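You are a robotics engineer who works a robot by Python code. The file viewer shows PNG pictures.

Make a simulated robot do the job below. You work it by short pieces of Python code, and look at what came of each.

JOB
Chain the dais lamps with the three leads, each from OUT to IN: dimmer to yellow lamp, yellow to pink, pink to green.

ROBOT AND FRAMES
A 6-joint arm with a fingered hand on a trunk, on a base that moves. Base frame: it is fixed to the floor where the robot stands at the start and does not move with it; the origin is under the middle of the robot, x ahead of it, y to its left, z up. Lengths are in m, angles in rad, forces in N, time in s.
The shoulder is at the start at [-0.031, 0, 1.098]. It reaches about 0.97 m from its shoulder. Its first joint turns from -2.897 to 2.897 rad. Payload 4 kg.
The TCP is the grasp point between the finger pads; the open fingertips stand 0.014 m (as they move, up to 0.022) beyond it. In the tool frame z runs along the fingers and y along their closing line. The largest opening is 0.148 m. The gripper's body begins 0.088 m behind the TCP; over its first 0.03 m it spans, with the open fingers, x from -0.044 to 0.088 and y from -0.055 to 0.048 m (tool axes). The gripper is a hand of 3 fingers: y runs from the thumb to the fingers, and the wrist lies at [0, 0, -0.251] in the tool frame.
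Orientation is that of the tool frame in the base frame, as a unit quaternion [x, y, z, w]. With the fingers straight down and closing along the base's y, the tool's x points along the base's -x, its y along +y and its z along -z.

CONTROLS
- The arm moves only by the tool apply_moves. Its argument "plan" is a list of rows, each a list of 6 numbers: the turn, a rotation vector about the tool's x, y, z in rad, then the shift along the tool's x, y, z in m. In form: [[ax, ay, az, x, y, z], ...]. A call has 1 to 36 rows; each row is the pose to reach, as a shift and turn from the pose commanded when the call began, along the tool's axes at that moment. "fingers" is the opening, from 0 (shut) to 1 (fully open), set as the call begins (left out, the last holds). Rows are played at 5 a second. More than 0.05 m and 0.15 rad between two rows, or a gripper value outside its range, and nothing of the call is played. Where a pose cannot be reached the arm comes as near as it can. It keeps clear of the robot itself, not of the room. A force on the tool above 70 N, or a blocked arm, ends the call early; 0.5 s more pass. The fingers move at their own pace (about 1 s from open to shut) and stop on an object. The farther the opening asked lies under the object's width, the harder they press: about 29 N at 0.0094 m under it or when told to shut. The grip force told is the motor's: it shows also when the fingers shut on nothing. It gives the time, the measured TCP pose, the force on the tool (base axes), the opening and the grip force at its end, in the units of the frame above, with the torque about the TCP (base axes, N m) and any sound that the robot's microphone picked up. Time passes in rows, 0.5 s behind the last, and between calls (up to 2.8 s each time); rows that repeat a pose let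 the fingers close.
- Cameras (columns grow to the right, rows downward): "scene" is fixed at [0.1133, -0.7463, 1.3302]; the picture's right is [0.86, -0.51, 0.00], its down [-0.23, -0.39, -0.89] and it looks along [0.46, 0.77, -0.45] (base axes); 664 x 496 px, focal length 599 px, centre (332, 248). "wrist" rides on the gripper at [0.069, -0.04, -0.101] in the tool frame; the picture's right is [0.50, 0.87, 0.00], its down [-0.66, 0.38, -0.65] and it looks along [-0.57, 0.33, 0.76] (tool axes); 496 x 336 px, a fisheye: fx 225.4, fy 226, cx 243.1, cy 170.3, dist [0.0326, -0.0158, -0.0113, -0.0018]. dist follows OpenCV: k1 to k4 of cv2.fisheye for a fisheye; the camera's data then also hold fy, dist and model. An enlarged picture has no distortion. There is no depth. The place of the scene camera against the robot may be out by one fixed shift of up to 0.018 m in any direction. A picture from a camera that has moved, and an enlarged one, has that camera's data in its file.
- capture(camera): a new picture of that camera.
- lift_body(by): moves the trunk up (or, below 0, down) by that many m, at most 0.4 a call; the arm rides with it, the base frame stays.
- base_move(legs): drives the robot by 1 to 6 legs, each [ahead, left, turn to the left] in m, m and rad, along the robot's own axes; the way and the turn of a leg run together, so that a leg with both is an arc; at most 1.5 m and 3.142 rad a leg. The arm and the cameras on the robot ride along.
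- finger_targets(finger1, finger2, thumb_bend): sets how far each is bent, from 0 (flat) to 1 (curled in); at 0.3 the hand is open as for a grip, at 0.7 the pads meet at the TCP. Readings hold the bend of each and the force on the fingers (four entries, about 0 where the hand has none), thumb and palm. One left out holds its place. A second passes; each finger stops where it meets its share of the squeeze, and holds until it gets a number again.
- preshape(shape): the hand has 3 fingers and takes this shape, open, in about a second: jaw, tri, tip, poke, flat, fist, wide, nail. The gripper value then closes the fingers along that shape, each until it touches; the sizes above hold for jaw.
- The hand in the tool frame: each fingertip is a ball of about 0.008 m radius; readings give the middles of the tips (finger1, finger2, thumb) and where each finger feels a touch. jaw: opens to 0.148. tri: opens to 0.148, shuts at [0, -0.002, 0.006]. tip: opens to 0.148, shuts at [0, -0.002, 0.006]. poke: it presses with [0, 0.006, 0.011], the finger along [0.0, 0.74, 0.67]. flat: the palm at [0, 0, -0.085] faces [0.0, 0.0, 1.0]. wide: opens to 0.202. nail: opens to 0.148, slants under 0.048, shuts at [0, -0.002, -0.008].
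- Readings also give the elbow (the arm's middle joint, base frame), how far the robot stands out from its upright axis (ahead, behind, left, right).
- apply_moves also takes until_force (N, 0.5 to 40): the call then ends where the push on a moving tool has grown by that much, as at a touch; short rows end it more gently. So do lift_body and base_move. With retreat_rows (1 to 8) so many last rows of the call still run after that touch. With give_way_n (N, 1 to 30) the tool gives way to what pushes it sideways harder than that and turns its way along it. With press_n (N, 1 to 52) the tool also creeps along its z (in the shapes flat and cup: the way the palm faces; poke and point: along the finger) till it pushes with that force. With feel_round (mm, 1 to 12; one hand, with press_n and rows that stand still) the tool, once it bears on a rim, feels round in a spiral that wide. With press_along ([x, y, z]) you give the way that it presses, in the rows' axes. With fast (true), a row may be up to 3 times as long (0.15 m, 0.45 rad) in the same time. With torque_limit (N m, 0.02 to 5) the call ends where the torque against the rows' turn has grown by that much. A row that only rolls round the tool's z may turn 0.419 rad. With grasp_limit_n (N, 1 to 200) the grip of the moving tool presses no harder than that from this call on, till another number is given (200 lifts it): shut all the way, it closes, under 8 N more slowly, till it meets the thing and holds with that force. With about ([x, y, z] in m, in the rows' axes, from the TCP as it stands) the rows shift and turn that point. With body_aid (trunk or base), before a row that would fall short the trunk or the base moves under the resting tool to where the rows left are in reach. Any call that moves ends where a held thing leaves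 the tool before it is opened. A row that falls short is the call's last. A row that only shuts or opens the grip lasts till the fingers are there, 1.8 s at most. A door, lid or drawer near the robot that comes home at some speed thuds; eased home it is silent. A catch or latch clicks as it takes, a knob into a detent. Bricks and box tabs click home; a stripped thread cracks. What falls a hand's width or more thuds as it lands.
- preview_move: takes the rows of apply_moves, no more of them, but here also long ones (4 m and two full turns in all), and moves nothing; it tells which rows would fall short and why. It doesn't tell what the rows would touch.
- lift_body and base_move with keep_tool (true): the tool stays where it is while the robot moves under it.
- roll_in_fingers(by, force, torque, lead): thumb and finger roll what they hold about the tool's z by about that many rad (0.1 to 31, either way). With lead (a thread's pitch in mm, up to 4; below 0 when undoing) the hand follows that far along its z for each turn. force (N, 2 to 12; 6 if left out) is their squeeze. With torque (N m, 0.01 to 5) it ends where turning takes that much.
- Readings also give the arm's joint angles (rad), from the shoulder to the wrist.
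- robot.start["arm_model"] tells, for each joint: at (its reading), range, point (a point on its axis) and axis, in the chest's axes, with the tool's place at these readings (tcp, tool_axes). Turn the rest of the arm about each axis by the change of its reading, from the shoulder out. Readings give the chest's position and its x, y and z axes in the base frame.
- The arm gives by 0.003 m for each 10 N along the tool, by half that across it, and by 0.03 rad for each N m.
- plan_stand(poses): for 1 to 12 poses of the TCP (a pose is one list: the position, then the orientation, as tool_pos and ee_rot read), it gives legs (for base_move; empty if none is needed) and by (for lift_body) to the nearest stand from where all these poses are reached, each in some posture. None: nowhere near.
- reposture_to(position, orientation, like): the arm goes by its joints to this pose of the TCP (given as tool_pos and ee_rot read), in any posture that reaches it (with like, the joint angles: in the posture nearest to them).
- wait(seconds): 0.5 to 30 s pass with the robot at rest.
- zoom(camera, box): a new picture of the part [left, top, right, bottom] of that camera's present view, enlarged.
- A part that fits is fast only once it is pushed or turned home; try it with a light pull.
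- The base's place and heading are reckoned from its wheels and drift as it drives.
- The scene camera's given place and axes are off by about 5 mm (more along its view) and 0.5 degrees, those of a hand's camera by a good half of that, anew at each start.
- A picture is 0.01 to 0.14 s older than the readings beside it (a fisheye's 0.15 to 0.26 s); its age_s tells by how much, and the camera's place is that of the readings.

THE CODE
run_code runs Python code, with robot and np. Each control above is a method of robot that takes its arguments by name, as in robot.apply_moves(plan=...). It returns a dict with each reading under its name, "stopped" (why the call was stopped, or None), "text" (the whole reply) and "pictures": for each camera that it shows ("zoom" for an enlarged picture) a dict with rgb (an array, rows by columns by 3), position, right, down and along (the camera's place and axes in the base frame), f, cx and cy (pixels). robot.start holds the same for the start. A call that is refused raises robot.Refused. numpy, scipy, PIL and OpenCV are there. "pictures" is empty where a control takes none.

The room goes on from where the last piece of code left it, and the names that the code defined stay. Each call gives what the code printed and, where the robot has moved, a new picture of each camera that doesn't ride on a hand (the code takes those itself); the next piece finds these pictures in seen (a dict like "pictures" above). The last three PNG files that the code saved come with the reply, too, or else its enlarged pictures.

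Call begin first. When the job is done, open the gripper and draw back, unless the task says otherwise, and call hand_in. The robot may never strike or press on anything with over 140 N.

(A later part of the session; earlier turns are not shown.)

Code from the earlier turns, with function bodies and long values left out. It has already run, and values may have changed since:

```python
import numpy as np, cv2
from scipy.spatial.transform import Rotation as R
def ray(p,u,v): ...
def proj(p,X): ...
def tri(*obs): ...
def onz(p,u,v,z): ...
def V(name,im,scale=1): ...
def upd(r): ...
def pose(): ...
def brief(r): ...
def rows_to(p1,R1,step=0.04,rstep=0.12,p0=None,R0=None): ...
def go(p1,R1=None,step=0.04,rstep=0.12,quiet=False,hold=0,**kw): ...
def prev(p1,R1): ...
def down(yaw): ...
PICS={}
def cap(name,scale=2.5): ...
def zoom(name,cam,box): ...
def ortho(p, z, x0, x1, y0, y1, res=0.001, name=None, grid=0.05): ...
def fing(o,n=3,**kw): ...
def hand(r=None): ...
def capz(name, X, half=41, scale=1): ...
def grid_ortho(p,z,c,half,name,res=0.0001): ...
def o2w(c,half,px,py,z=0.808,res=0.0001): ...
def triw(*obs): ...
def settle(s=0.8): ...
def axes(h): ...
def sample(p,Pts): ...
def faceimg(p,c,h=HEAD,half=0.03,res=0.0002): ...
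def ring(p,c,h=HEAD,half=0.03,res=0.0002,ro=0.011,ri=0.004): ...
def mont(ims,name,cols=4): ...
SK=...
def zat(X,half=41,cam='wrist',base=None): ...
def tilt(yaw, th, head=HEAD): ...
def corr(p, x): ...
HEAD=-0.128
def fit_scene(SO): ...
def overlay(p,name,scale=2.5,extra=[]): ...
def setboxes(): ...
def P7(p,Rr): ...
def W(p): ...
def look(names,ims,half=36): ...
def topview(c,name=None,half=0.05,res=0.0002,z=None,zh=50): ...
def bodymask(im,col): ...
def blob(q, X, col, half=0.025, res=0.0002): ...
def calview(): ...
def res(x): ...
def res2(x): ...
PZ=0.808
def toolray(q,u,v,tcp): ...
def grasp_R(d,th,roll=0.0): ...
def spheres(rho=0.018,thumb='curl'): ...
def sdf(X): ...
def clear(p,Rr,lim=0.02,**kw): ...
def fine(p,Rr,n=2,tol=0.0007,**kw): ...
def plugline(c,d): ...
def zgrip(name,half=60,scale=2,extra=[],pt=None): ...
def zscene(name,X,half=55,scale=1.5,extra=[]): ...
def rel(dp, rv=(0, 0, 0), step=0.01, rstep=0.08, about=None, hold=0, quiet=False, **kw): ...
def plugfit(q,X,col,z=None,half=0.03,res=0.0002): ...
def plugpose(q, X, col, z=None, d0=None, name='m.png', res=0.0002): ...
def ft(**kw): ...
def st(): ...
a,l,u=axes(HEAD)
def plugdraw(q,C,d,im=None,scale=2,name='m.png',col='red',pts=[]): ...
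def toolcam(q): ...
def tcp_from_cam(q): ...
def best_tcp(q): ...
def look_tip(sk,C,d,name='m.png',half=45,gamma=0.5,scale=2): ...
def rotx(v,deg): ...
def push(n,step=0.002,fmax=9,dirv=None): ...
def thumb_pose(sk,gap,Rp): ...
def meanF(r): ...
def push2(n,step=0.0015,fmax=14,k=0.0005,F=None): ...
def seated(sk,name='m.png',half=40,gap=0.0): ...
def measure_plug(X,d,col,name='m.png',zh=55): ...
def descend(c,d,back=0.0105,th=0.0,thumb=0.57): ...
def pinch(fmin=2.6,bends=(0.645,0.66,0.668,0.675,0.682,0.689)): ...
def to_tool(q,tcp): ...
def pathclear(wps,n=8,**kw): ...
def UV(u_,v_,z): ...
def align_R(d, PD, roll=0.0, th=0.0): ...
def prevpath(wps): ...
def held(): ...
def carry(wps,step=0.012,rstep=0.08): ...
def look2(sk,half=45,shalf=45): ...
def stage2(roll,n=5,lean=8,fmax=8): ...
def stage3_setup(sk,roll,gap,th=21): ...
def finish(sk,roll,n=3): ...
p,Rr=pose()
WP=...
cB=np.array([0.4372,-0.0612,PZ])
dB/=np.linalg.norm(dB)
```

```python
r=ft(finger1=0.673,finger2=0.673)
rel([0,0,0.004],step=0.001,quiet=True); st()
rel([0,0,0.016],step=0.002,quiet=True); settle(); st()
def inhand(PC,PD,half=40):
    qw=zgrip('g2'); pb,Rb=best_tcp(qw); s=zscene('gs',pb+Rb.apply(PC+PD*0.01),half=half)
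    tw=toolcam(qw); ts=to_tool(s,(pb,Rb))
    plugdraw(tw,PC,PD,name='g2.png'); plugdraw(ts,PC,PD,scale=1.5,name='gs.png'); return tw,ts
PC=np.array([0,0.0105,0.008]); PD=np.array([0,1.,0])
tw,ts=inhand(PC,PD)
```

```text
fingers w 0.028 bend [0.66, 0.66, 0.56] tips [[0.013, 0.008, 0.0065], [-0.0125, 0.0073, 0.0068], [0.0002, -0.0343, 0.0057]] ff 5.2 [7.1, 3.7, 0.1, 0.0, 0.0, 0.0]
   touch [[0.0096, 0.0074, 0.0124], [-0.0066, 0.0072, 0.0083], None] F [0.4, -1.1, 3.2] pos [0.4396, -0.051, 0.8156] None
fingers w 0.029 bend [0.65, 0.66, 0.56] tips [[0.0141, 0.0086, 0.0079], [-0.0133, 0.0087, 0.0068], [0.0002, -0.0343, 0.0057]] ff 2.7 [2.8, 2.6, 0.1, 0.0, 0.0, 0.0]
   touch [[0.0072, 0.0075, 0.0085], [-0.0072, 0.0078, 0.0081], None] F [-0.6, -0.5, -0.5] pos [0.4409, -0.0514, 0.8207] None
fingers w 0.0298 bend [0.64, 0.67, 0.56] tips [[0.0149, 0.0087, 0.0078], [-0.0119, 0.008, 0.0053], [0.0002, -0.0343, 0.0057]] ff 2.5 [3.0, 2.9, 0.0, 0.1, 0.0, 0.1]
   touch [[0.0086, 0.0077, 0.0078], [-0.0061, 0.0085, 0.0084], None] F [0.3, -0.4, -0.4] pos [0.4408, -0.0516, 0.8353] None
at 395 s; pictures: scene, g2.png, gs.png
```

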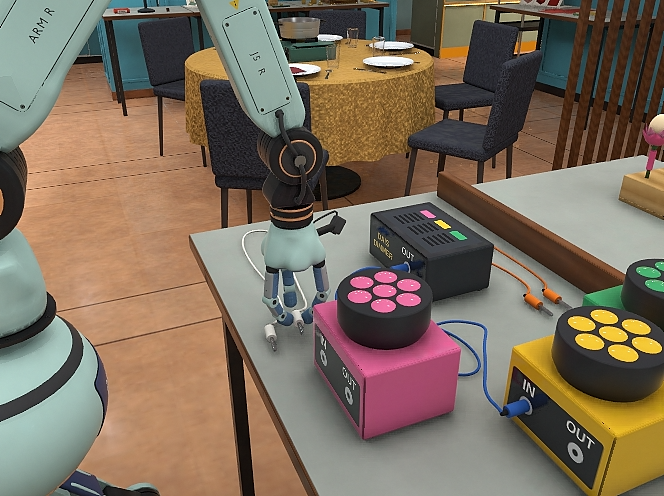

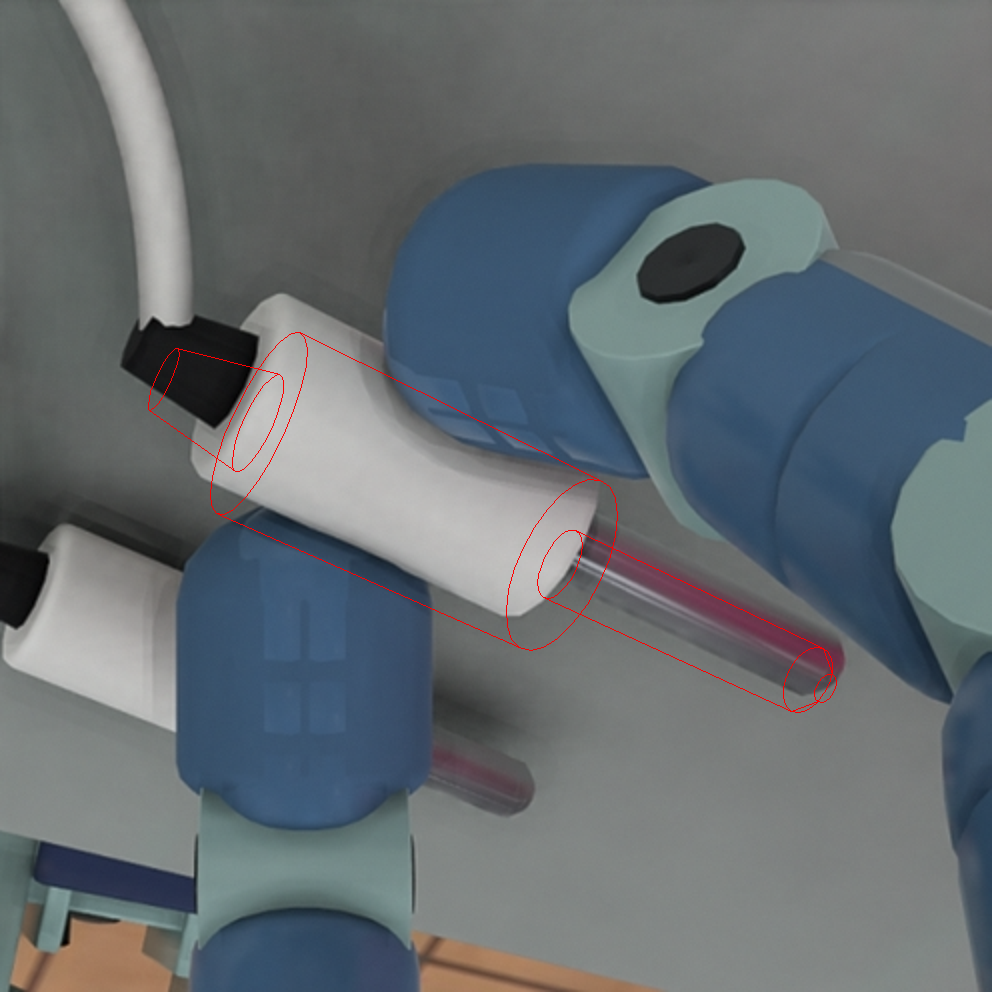

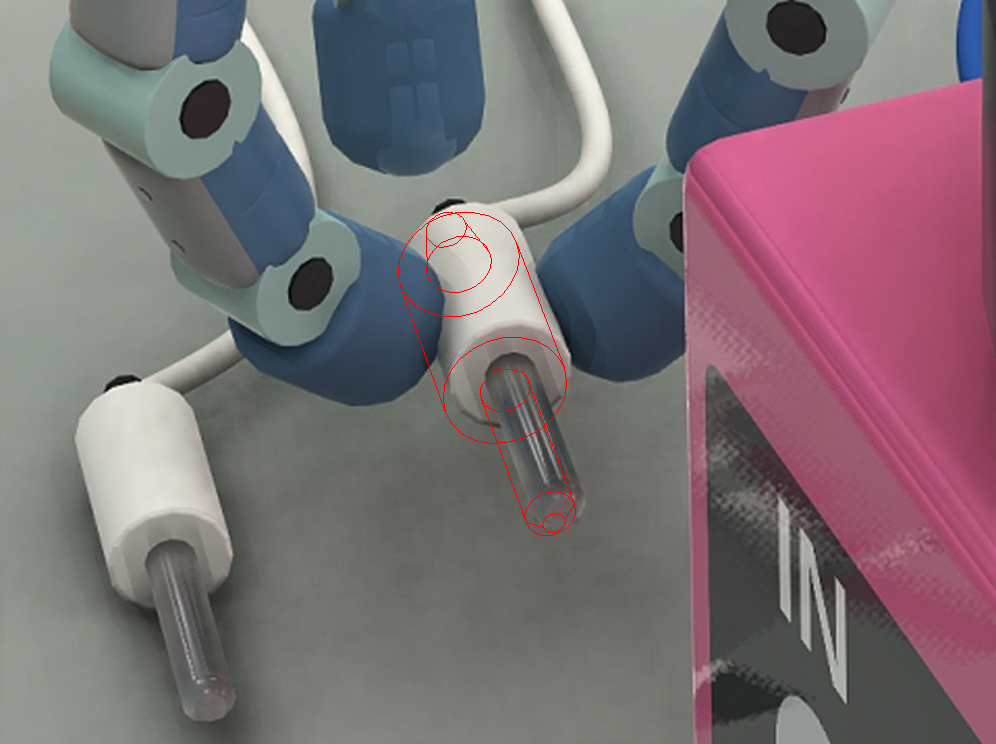

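```python
def fit_inhand(tw,ts,tipw,tips,nubw,nubs):
    T,e1=tri((tw,tipw[0]/2,tipw[1]/2),(ts,tips[0]/1.5,tips[1]/1.5)); N,e2=tri((tw,nubw[0]/2,nubw[1]/2),(ts,nubs[0]/1.5,nubs[1]/1.5))
    d=T-N; L=np.linalg.norm(d); d/=L; C=(T+N)/2-d*(0.0405-0.0225)/2
    print('tip',T,'nub',N,e1,e2,'len',round(L,4),'C',C,'d',d); return C,d
PC,PD=fit_inhand(tw,ts,(808,660),(557,497),(135,342),(450,216))
Ri=align_R(a,PD,0.0); p_pre=SK['yOUT']-a*0.018-Ri.apply(PC+PD*0.0435)
p,Rr=pose()
WP=[(p+u*0.04-dB*0.01,Rr),(UV(0.52,0.03,0.94),down(-2.6)),(UV(0.60,-0.02,0.98),down(-2.0)),(UV(0.61,-0.15,0.99),Ri),(UV(0.595,-0.26,0.99),Ri),(UV(0.555,-0.37,0.98),Ri),(p_pre+u*0.05,Ri),(p_pre,Ri)]
print(pathclear([pose()]+WP,thumb=0.034)); prevpath(WP)
ok=carry(WP[:4]); settle(); cap('w');
```

```text
tip [0.0017 0.0486 0.0075] nub [ 0.0014 -0.0147  0.0084] [0.0004, 0.0004] [0.0002, 0.0002] len 0.0633 C [0.0015 0.0079 0.0081] d [ 0.0047  0.9999 -0.0145]
{'th-table': 0.0196, 'f1-table': 0.0198, 'f2-table': 0.0199, 'th-p': 0.0207, 'pin-y': 0.0123}
every row is in reach
fingertips at the last pose, as now bent (base frame): [[0.507, -0.439, 0.843], [0.503, -0.466, 0.845], [0.463, -0.448, 0.846]]
[0.4425, -0.0402, 0.8759] [2.9, 2.7] [[0.0092, 0.008, 0.008], [-0.0067, 0.0087, 0.0083], None] [-0.3, 0.6, -0.3] [0.112, 0.279, 0.0, 2.262, 0.026, 0.452, 1.719]
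[0.5187, -0.0383, 0.9423] [2.9, 2.8] [[0.0092, 0.0086, 0.0089], [-0.0062, 0.0081, 0.0081], None] [-0.4, 0.1, 0.1] [0.093, 0.276, 0.0, 1.977, 0.026, 0.735, 0.918]
[0.5929, -0.096, 0.9787] [2.7, 2.6] [[0.0088, 0.0076, 0.0093], [-0.0066, 0.0076, 0.0074], None] [-0.1, 0.8, -0.8] [0.194, 0.393, 0.0, 1.641, 0.037, 0.953, 0.223]
[0.5878, -0.2275, 0.99] [2.7, 2.7] [[0.0091, 0.0078, 0.0086], [-0.0062, 0.0085, 0.0079], None] [0.0, 1.0, 0.2] [0.433, 0.478, 0.0, 1.477, 0.063, 1.059, -0.332]
at 404 s; pictures: scene, w.png
```

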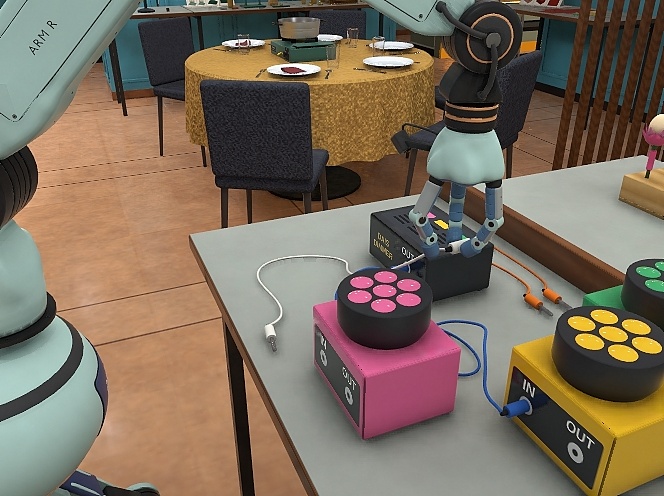

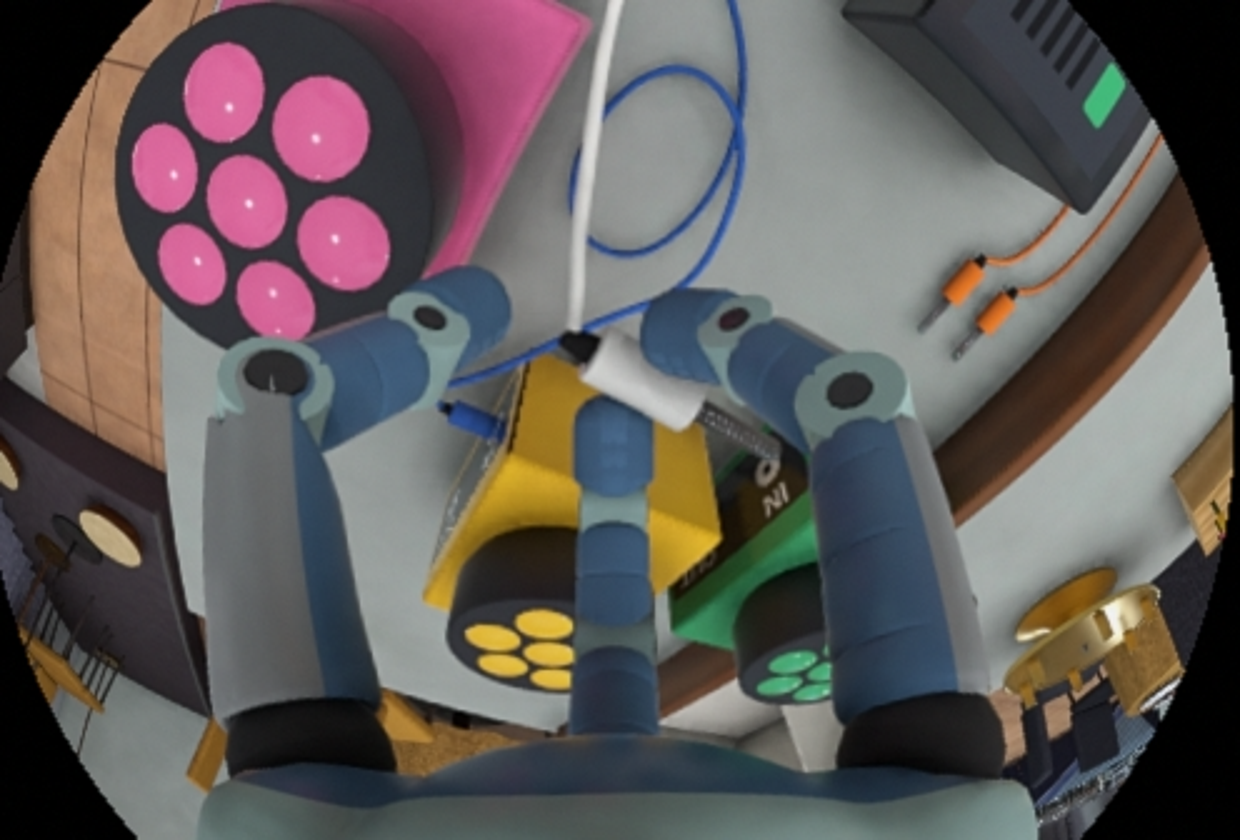

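```python
WP=[(UV(0.595,-0.26,0.99),Ri),(UV(0.55,-0.36,0.98),Ri),(p_pre+u*0.05,Ri),(p_pre,Ri)]
ok=carry(WP,step=0.01); settle(); cap('w'); look2('yOUT')
```

```text
[0.5555, -0.3336, 0.9903] [2.6, 2.6] [[0.009, 0.0079, 0.0092], [-0.006, 0.0083, 0.0087], None] [-0.7, 0.1, -0.9] [0.632, 0.557, 0.0, 1.361, 0.099, 1.11, -0.534]
[0.4994, -0.4286, 0.98] [2.5, 2.5] [[0.0105, 0.0079, 0.0098], [-0.0046, 0.0088, 0.0075], None] [0.3, -0.2, -0.5] [0.815, 0.641, 0.0, 1.274, 0.117, 1.141, -0.723]
[0.4971, -0.4518, 0.9005] [2.5, 2.4] [[0.0107, 0.0081, 0.0096], [-0.0051, 0.0085, 0.0084], None] [0.2, -1.0, -0.4] [0.827, 0.777, 0.0, 1.264, 0.12, 1.009, -0.75]
[0.4964, -0.4535, 0.8509] [2.4, 2.5] [[0.0104, 0.0078, 0.0099], [-0.005, 0.0079, 0.0085], None] [-0.9, 0.5, -0.2] [0.826, 0.853, 0.0, 1.269, 0.136, 0.93, -0.766]
tip->socket a,l,u (mm) [20.1  0.7  0.4] socket in tool [0.0026 0.07   0.0068]
at 417 s; pictures: scene, w.png, m.png, gs.png
```

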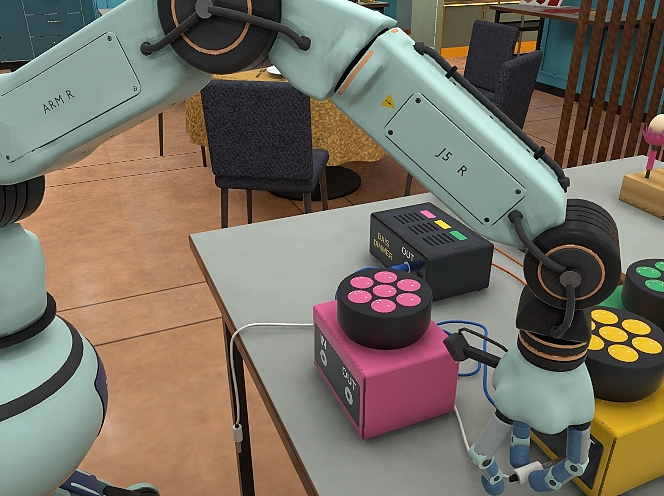

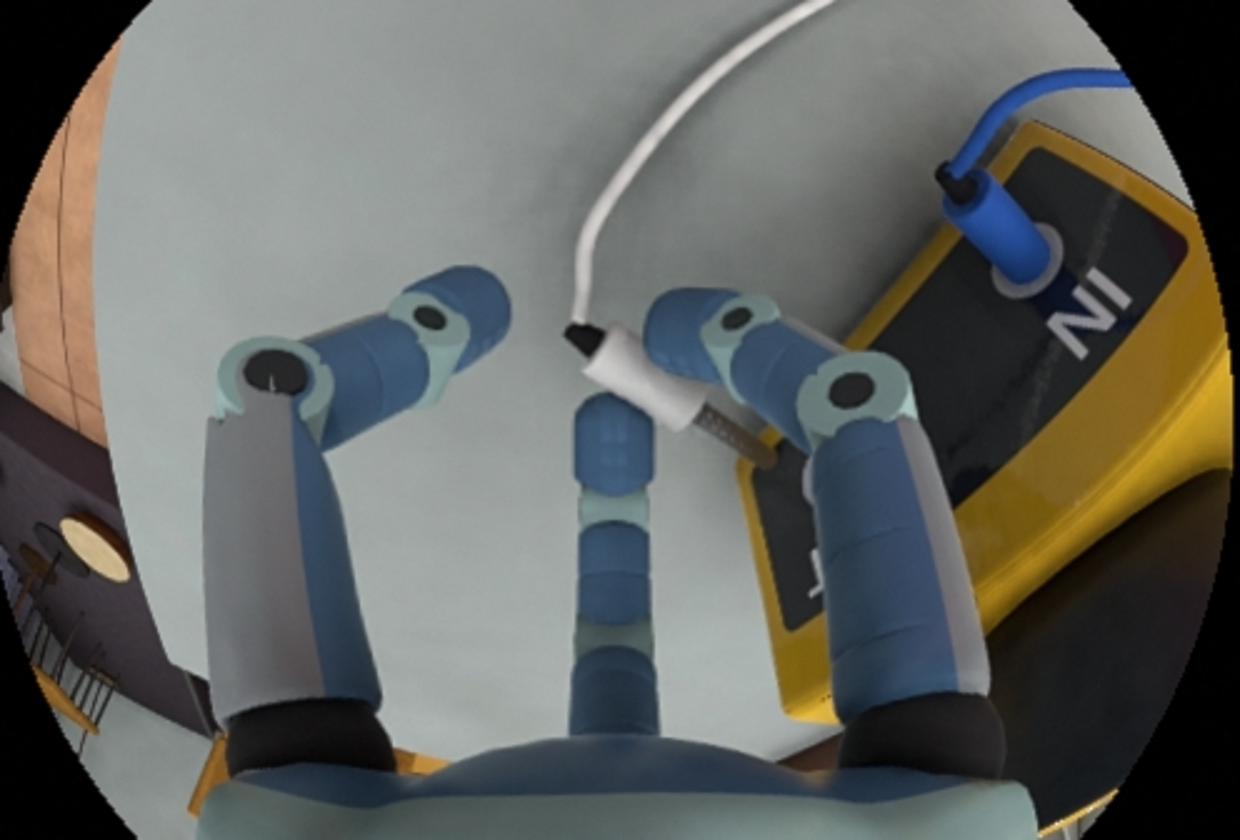

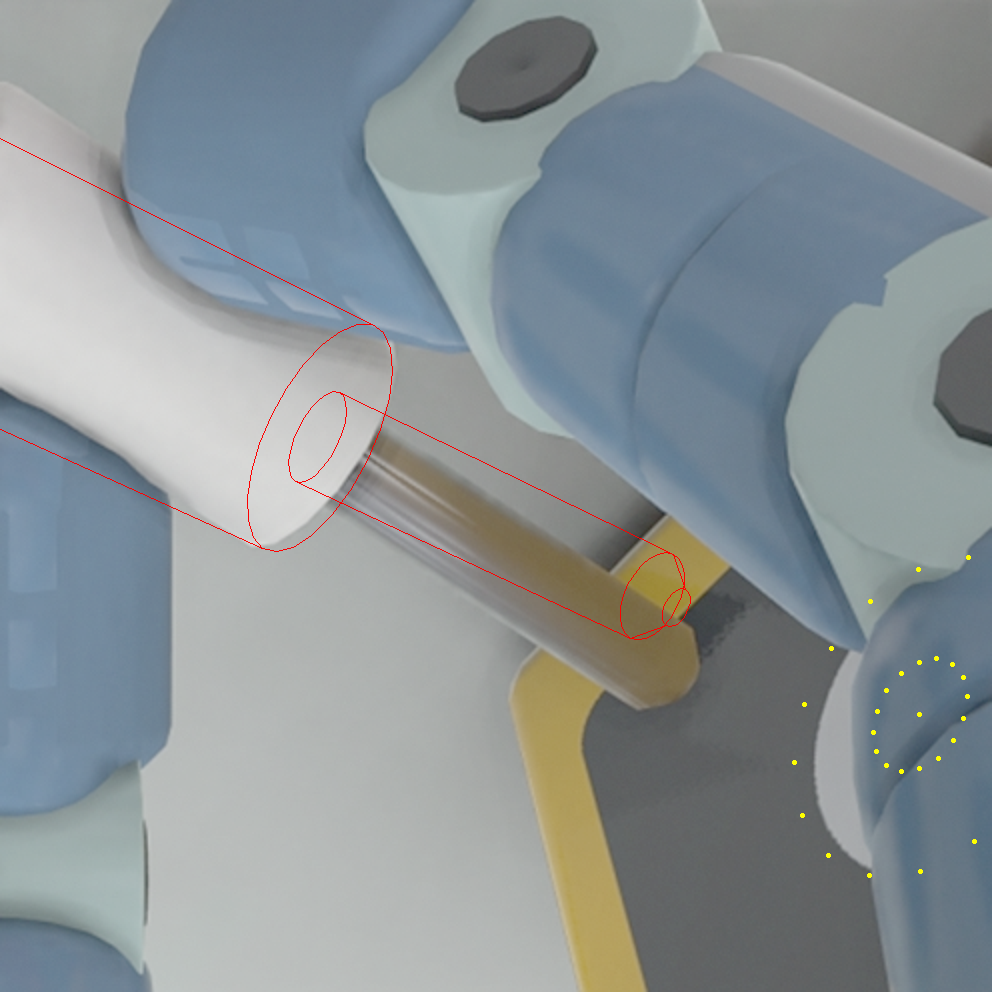

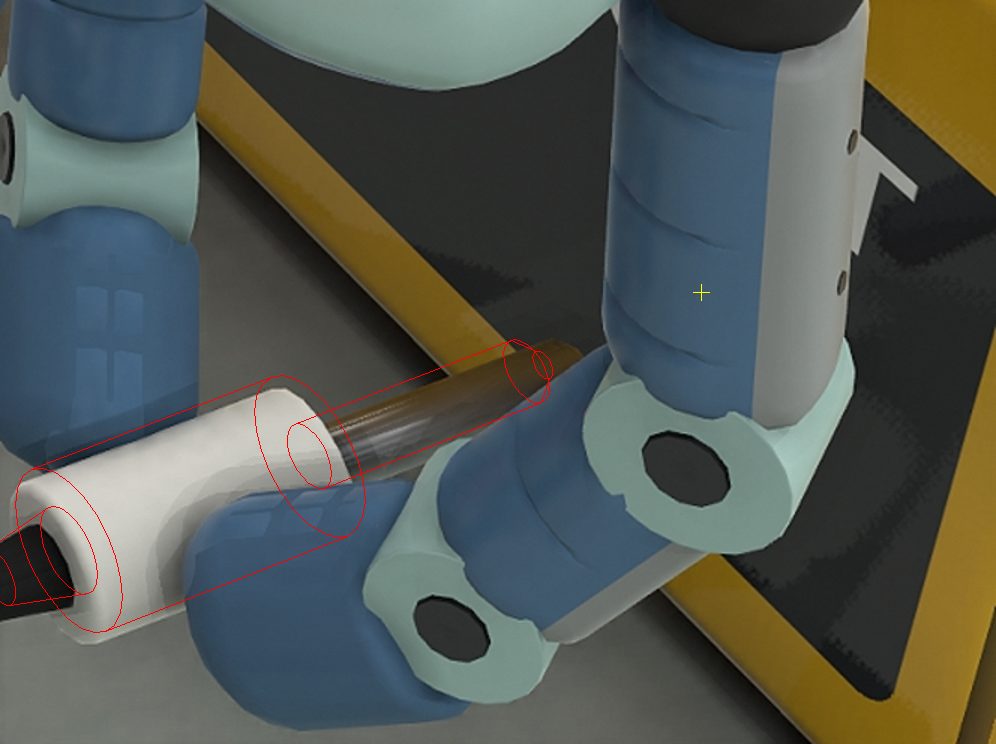

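```python
tw,ts=inhand(PC,PD,half=50); st()
```

```text
fingers w 0.0305 bend [0.64, 0.68, 0.56] tips [[0.0156, 0.0092, 0.0087], [-0.0112, 0.0065, 0.0047], [0.0002, -0.0343, 0.0057]] ff 2.4 [2.4, 2.5, 0.0, 0.0, 0.0, 0.0]
   touch [[0.0104, 0.0082, 0.0103], [-0.0051, 0.0086, 0.0079], None] F [-0.2, -0.8, -0.3] pos [0.4963, -0.4536, 0.8509] None
at 417 s; pictures: g2.png, gs.png
```

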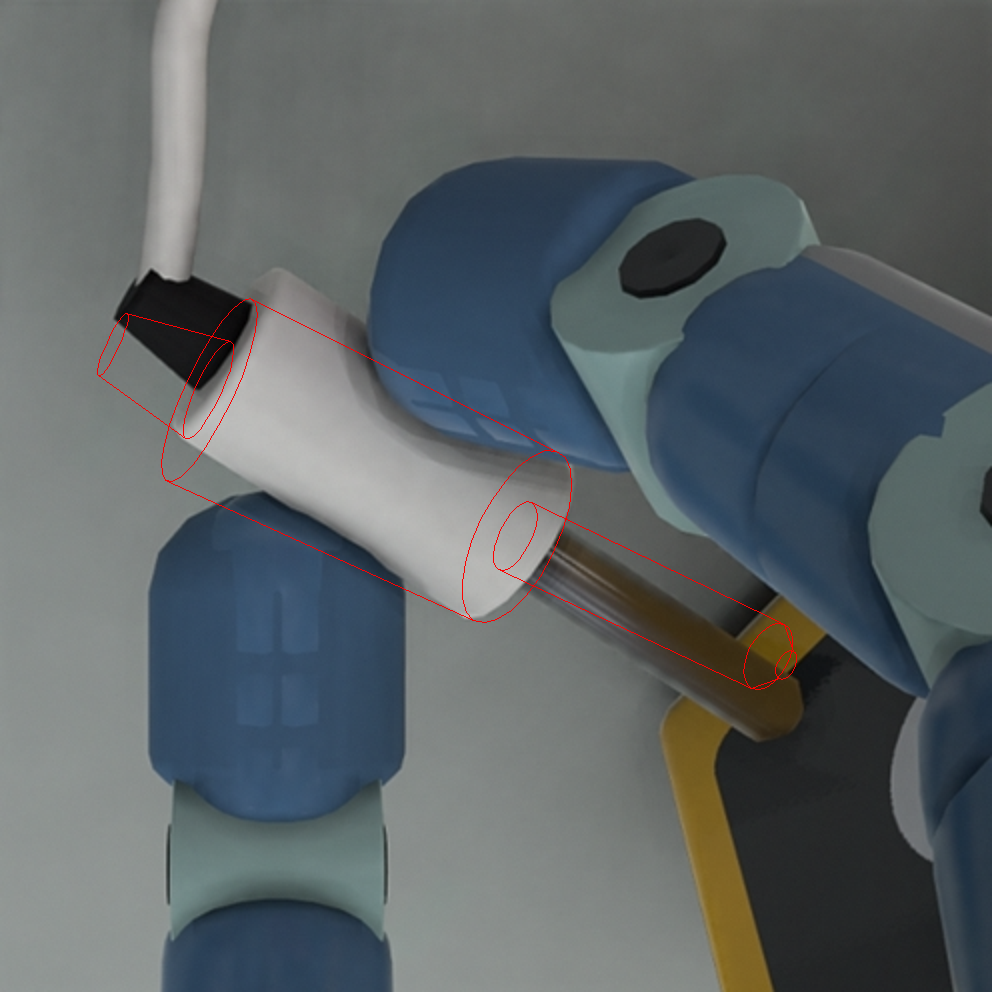

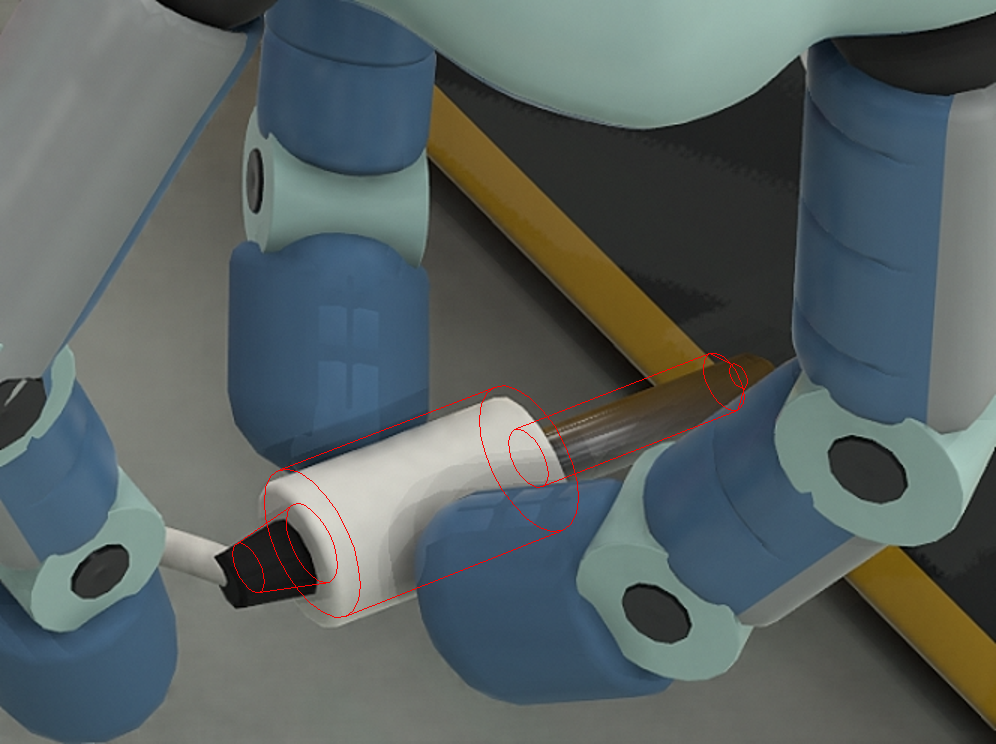

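```python
PC,PD=fit_inhand(tw,ts,(770,705),(748,380),(134,294),(226,582))
Ri=align_R(a,PD,0.0); p_pre=SK['yOUT']-a*0.005-Ri.apply(PC+PD*0.0435)
print(p_pre,clear(p_pre,Ri,thumb=0.034),clear(p_pre+a*0.016,Ri,thumb=0.034))
q=PICS['g2']; pb,Rb=best_tcp(q); p0,R0=pose()
rel(p_pre-pb,(Ri*Rb.inv()).as_rotvec(),step=0.004,rstep=0.04,hold=1); settle(); st(); look2('yOUT')
```

```text
tip [-0.0007  0.0489  0.0048] nub [ 0.0037 -0.0139  0.0128] [0.0005, 0.0005] [0.0003, 0.0003] len 0.0635 C [0.0021 0.0086 0.0099] d [-0.0695  0.9895 -0.1265]
[ 0.5105 -0.4565  0.8539] {'palm-y': 0.0048, 'f2-y': 0.0116, 'f1-y': 0.0173} {'palm-y': -0.0105, 'f2-y': -0.0039, 'f1-y': 0.0013}
t 418.5 pos [0.5098, -0.4555, 0.8539] q [0.725, 0.686, -0.042, -0.047] F [-0.2, -0.7, -0.2] T [0.0, 0.01, -0.03] w 0.0305 ff 2.6 stop None
fingers w 0.0305 bend [0.64, 0.68, 0.56] tips [[0.0156, 0.0092, 0.0087], [-0.0112, 0.0065, 0.0047], [0.0002, -0.0343, 0.0057]] ff 2.7 [2.5, 2.5, 0.0, 0.1, 0.0, 0.0]
   touch [[0.0102, 0.0081, 0.0098], [-0.0052, 0.0082, 0.0086], None] F [-0.5, 0.4, 0.0] pos [0.5101, -0.4556, 0.8537] None
tip->socket a,l,u (mm) [ 6.6 -0.4 -0.1] socket in tool [-0.0017  0.0567  0.0039]
at 419 s; pictures: scene, m.png, gs.png
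```

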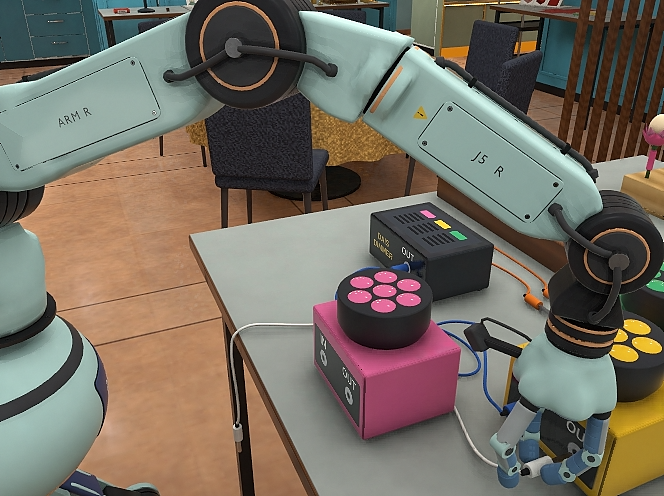

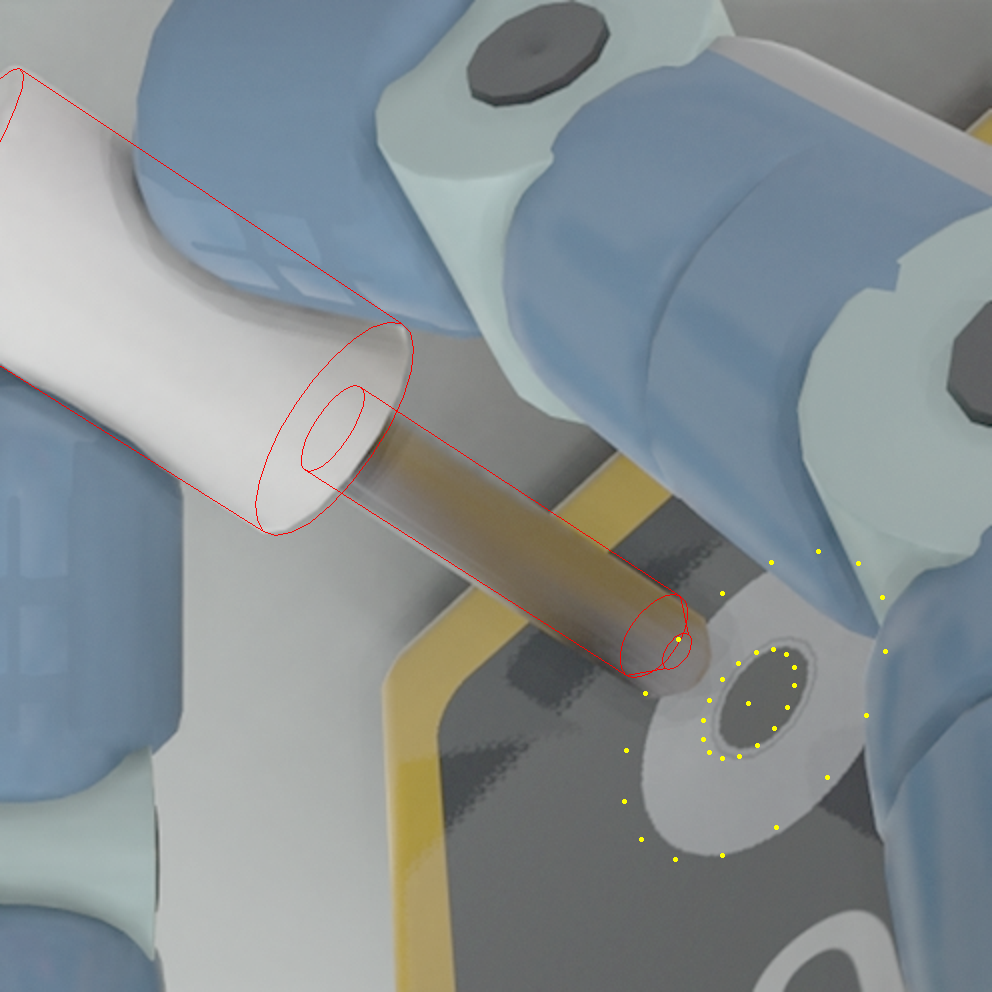

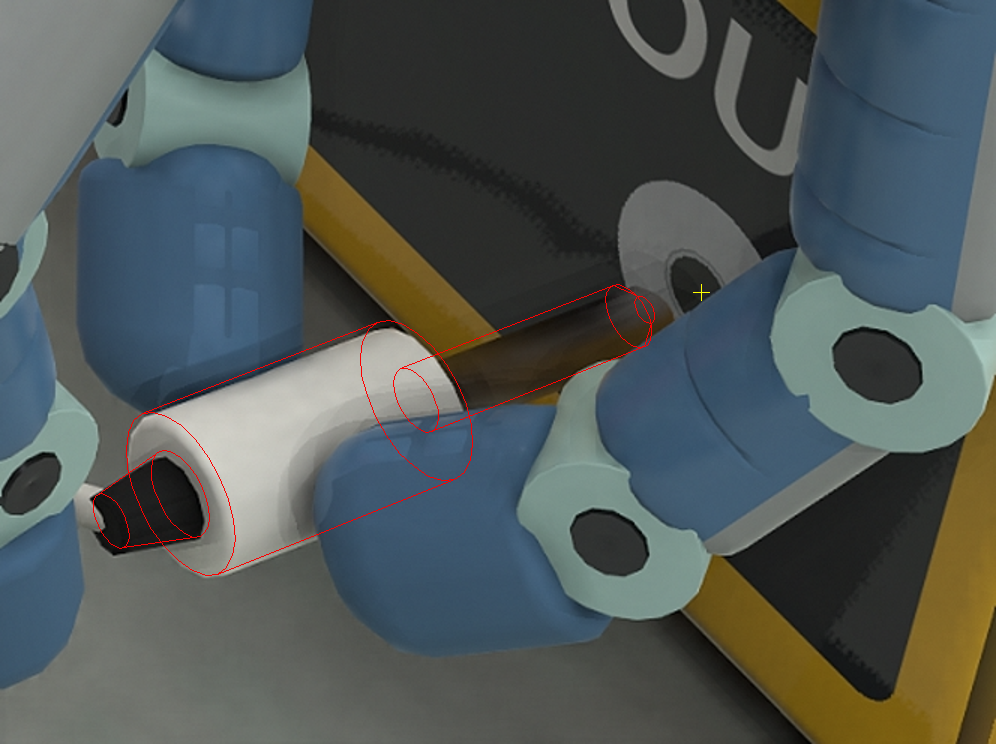

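```python
r=rel(a*0.0105+l*0.0004,step=0.001,until_force=2.0); st()
if not r['stopped']:
    r=rel(a*0.002,rv=-l*np.radians(7),rstep=0.02,about=[0.002,0.008,0.0095],quiet=True); st()
    r=rel(a*0.006,step=0.001,until_force=2.0); st()
settle(); zgrip('g',half=70); zscene('gs',SK['yOUT']-a*0.025,half=50);
```

```text
t 421.8 pos [0.5214, -0.4572, 0.8531] q [0.725, 0.686, -0.042, -0.046] F [0.2, 1.2, -0.1] T [-0.02, 0.01, -0.01] w 0.0305 ff 2.5 stop None
fingers w 0.0305 bend [0.64, 0.68, 0.56] tips [[0.016, 0.0075, 0.0082], [-0.0112, 0.0065, 0.0047], [0.0002, -0.0343, 0.0057]] ff 2.5 [2.5, 2.5, 0.0, 0.1, 0.0, 0.0]
   touch [[0.0104, 0.0085, 0.0101], [-0.0049, 0.0077, 0.0085], None] F [0.2, 1.2, -0.1] pos [0.5214, -0.4572, 0.8531] None
fingers w 0.0305 bend [0.64, 0.68, 0.56] tips [[0.016, 0.0075, 0.0082], [-0.0112, 0.0065, 0.0047], [0.0002, -0.0343, 0.0057]] ff 1.5 [2.3, 2.3, 0.1, 0.0, 0.0, 0.0]
   touch [[0.0102, 0.0079, 0.0095], [-0.0042, 0.0086, 0.0083], None] F [-1.0, 0.1, 0.3] pos [0.5218, -0.457, 0.8532] None
t 425.4 pos [0.5273, -0.4581, 0.8529] q [0.727, 0.686, -0.007, -0.003] F [-1.4, 0.8, 0.3] T [-0.04, 0.01, -0.02] w 0.0292 ff 2.3 stop None
fingers w 0.0292 bend [0.64, 0.68, 0.56] tips [[0.0149, 0.0069, 0.0087], [-0.0101, 0.0069, 0.0048], [0.0002, -0.0343, 0.0057]] ff 2.3 [2.3, 2.4, 0.0, 0.0, 0.0, 0.0]
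   touch [[0.0087, 0.0066, 0.0091], [-0.0052, 0.0067, 0.0075], None] F [-1.4, 0.8, 0.3] pos [0.5273, -0.4581, 0.8529] None
at 426 s; pictures: scene, g.png, gs.png
```

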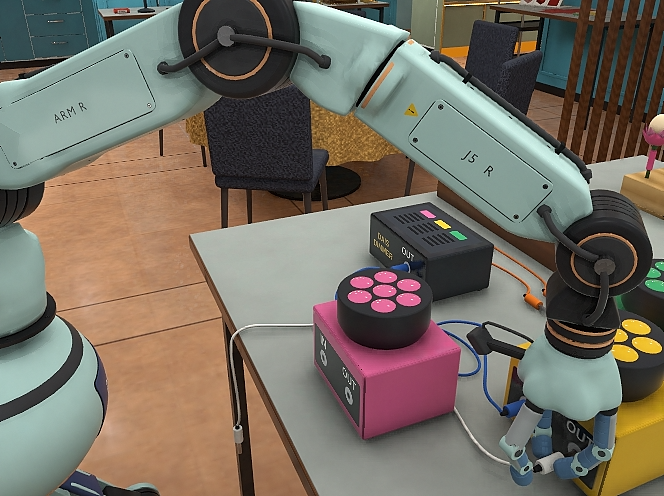

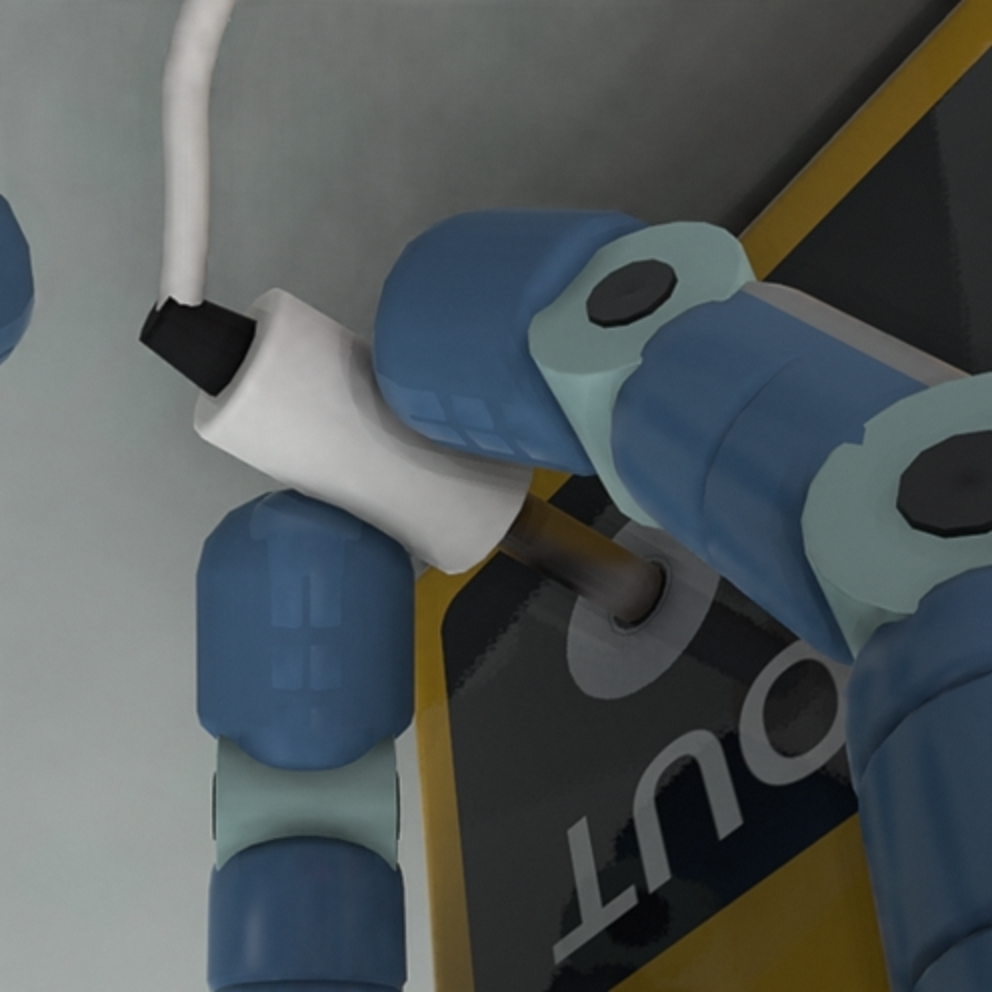

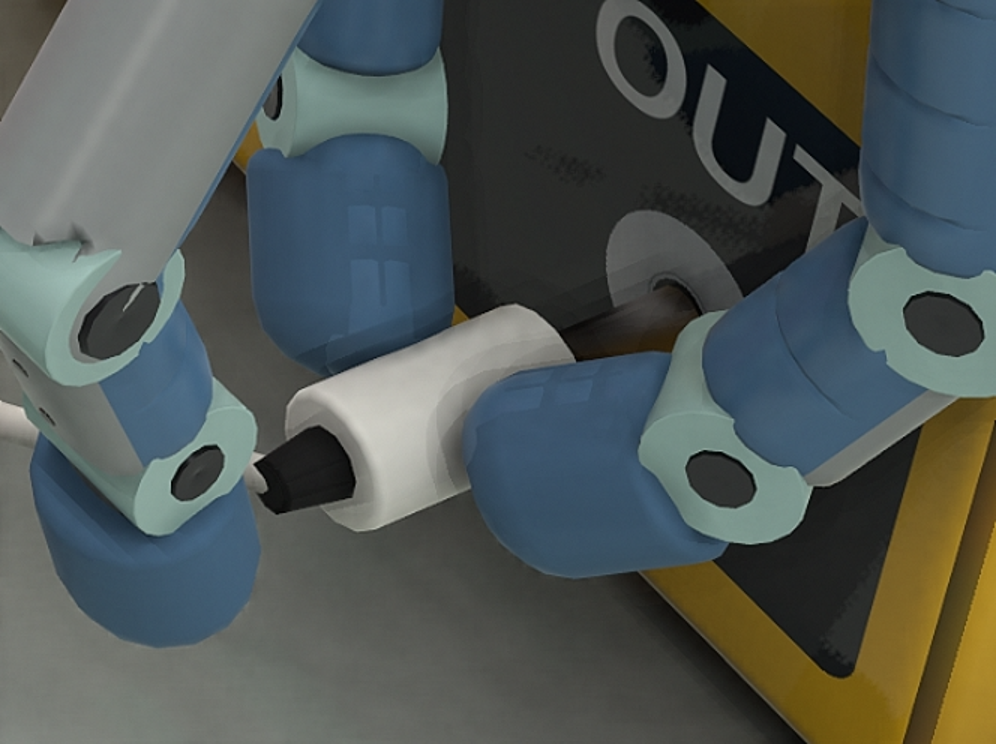

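```python
p,Rr=pose(); ry=Rr.apply([0,1,0]); yaw_err=np.arctan2(ry@l,ry@a); print('yaw of hand against axis',yaw_err)
rel([0,0,0],rv=-u*yaw_err*0.7,rstep=0.02,about=[0.002,0.007,0.009],quiet=True); st()
print('face u',SK['yOUT']@a)
r=stage2(0.0,n=5,lean=10)
settle(); zgrip('g',half=70); zscene('gs',SK['yOUT']-a*0.025,half=50);
```

```text
yaw of hand against axis 0.06994131685324646
fingers w 0.0288 bend [0.64, 0.68, 0.56] tips [[0.0149, 0.0069, 0.0087], [-0.0101, 0.0069, 0.0048], [0.0002, -0.0343, 0.0057]] ff 2.3 [2.3, 2.2, 0.1, 0.1, 0.1, 0.0]
   touch [[0.0086, 0.0071, 0.009], [-0.0043, 0.0075, 0.0077], None] F [-1.1, 0.3, 0.4] pos [0.5278, -0.4578, 0.8532] None
face u 0.62021665591501
fingers w 0.0293 bend [0.64, 0.68, 0.56] tips [[0.0149, 0.0069, 0.0087], [-0.0101, 0.0069, 0.0048], [0.0002, -0.0343, 0.0057]] ff 2.2 [2.2, 2.7, 0.0, 0.0, 0.0, 0.0]
   touch [[0.0093, 0.0065, 0.0093], [-0.0031, 0.0077, 0.0077], None] F [0.3, -0.7, 1.6] pos [0.5278, -0.4567, 0.8524] None
fingers w 0.0204 bend [0.65, 0.67, 0.61] tips [[0.0146, 0.0073, 0.008], [-0.0122, 0.0079, 0.0064], [-0.0001, -0.0256, 0.0056]] ff 1.8 [1.9, 1.7, 0.1, 0.1, 0.1, 0.1]
   touch [[0.0083, 0.006, 0.0087], [-0.0061, 0.0075, 0.008], None] F [-1.1, 0.6, 0.7] pos [0.5275, -0.4567, 0.8521] None
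fingers w 0.0182 bend [0.65, 0.67, 0.64] tips [[0.0135, 0.0081, 0.0088], [-0.012, 0.0052, 0.006], [-0.0001, -0.0219, 0.0071]] ff 3.4 [1.7, 1.4, 0.1, 0.0, 3.4, 0.0]
   touch [[0.008, 0.0075, 0.009], [-0.0055, 0.0033, 0.008], [-0.0001, -0.0164, 0.008]] F [-4.1, 0.6, 0.6] pos [0.5246, -0.4566, 0.8526] None
step 1.5 tcp u 0.5803 z 0.8538 thumb u 0.5598 z 0.8433 F [-5.1 -0.2  0.4] ff [1.3, 1.4, 3.9] touch [[0.0079, 0.0081, 0.0093], [-0.0058, 0.0041, 0.0075], [-0.0003, -0.016, 0.0082]] [] None
step 1.5 tcp u 0.5830 z 0.8531 thumb u 0.5625 z 0.8426 F [-3.8  0.5  0.2] ff [1.5, 1.3, 3.3] touch [[0.0081, 0.0078, 0.0094], [-0.0061, 0.004, 0.0081], [-0.0004, -0.0156, 0.008]] [] None
step 1.5 tcp u 0.5836 z 0.8537 thumb u 0.5642 z 0.8441 F [-3.9  0.1  0. ] ff [1.5, 1.2, 3.0] touch [[0.0069, 0.0079, 0.0082], [-0.006, 0.0038, 0.0087], [-0.0001, -0.0146, 0.0076]] [] None
step 1.5 tcp u 0.5854 z 0.8534 thumb u 0.5660 z 0.8438 F [-4.2  0.3  0.8] ff [1.4, 1.4, 3.5] touch [[0.0083, 0.0077, 0.0089], [-0.0064, 0.004, 0.0081], [0.0005, -0.0153, 0.009]] [] None
step 1.5 tcp u 0.5886 z 0.8534 thumb u 0.5681 z 0.8442 F [-4.5 -0.2  0.5] ff [1.5, 1.4, 3.3] touch [[0.0083, 0.0074, 0.0089], [-0.0062, 0.0097, 0.0101], [0.0007, -0.0157, 0.007]] [] None
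at 439 s; pictures: scene, g.png, gs.png
```

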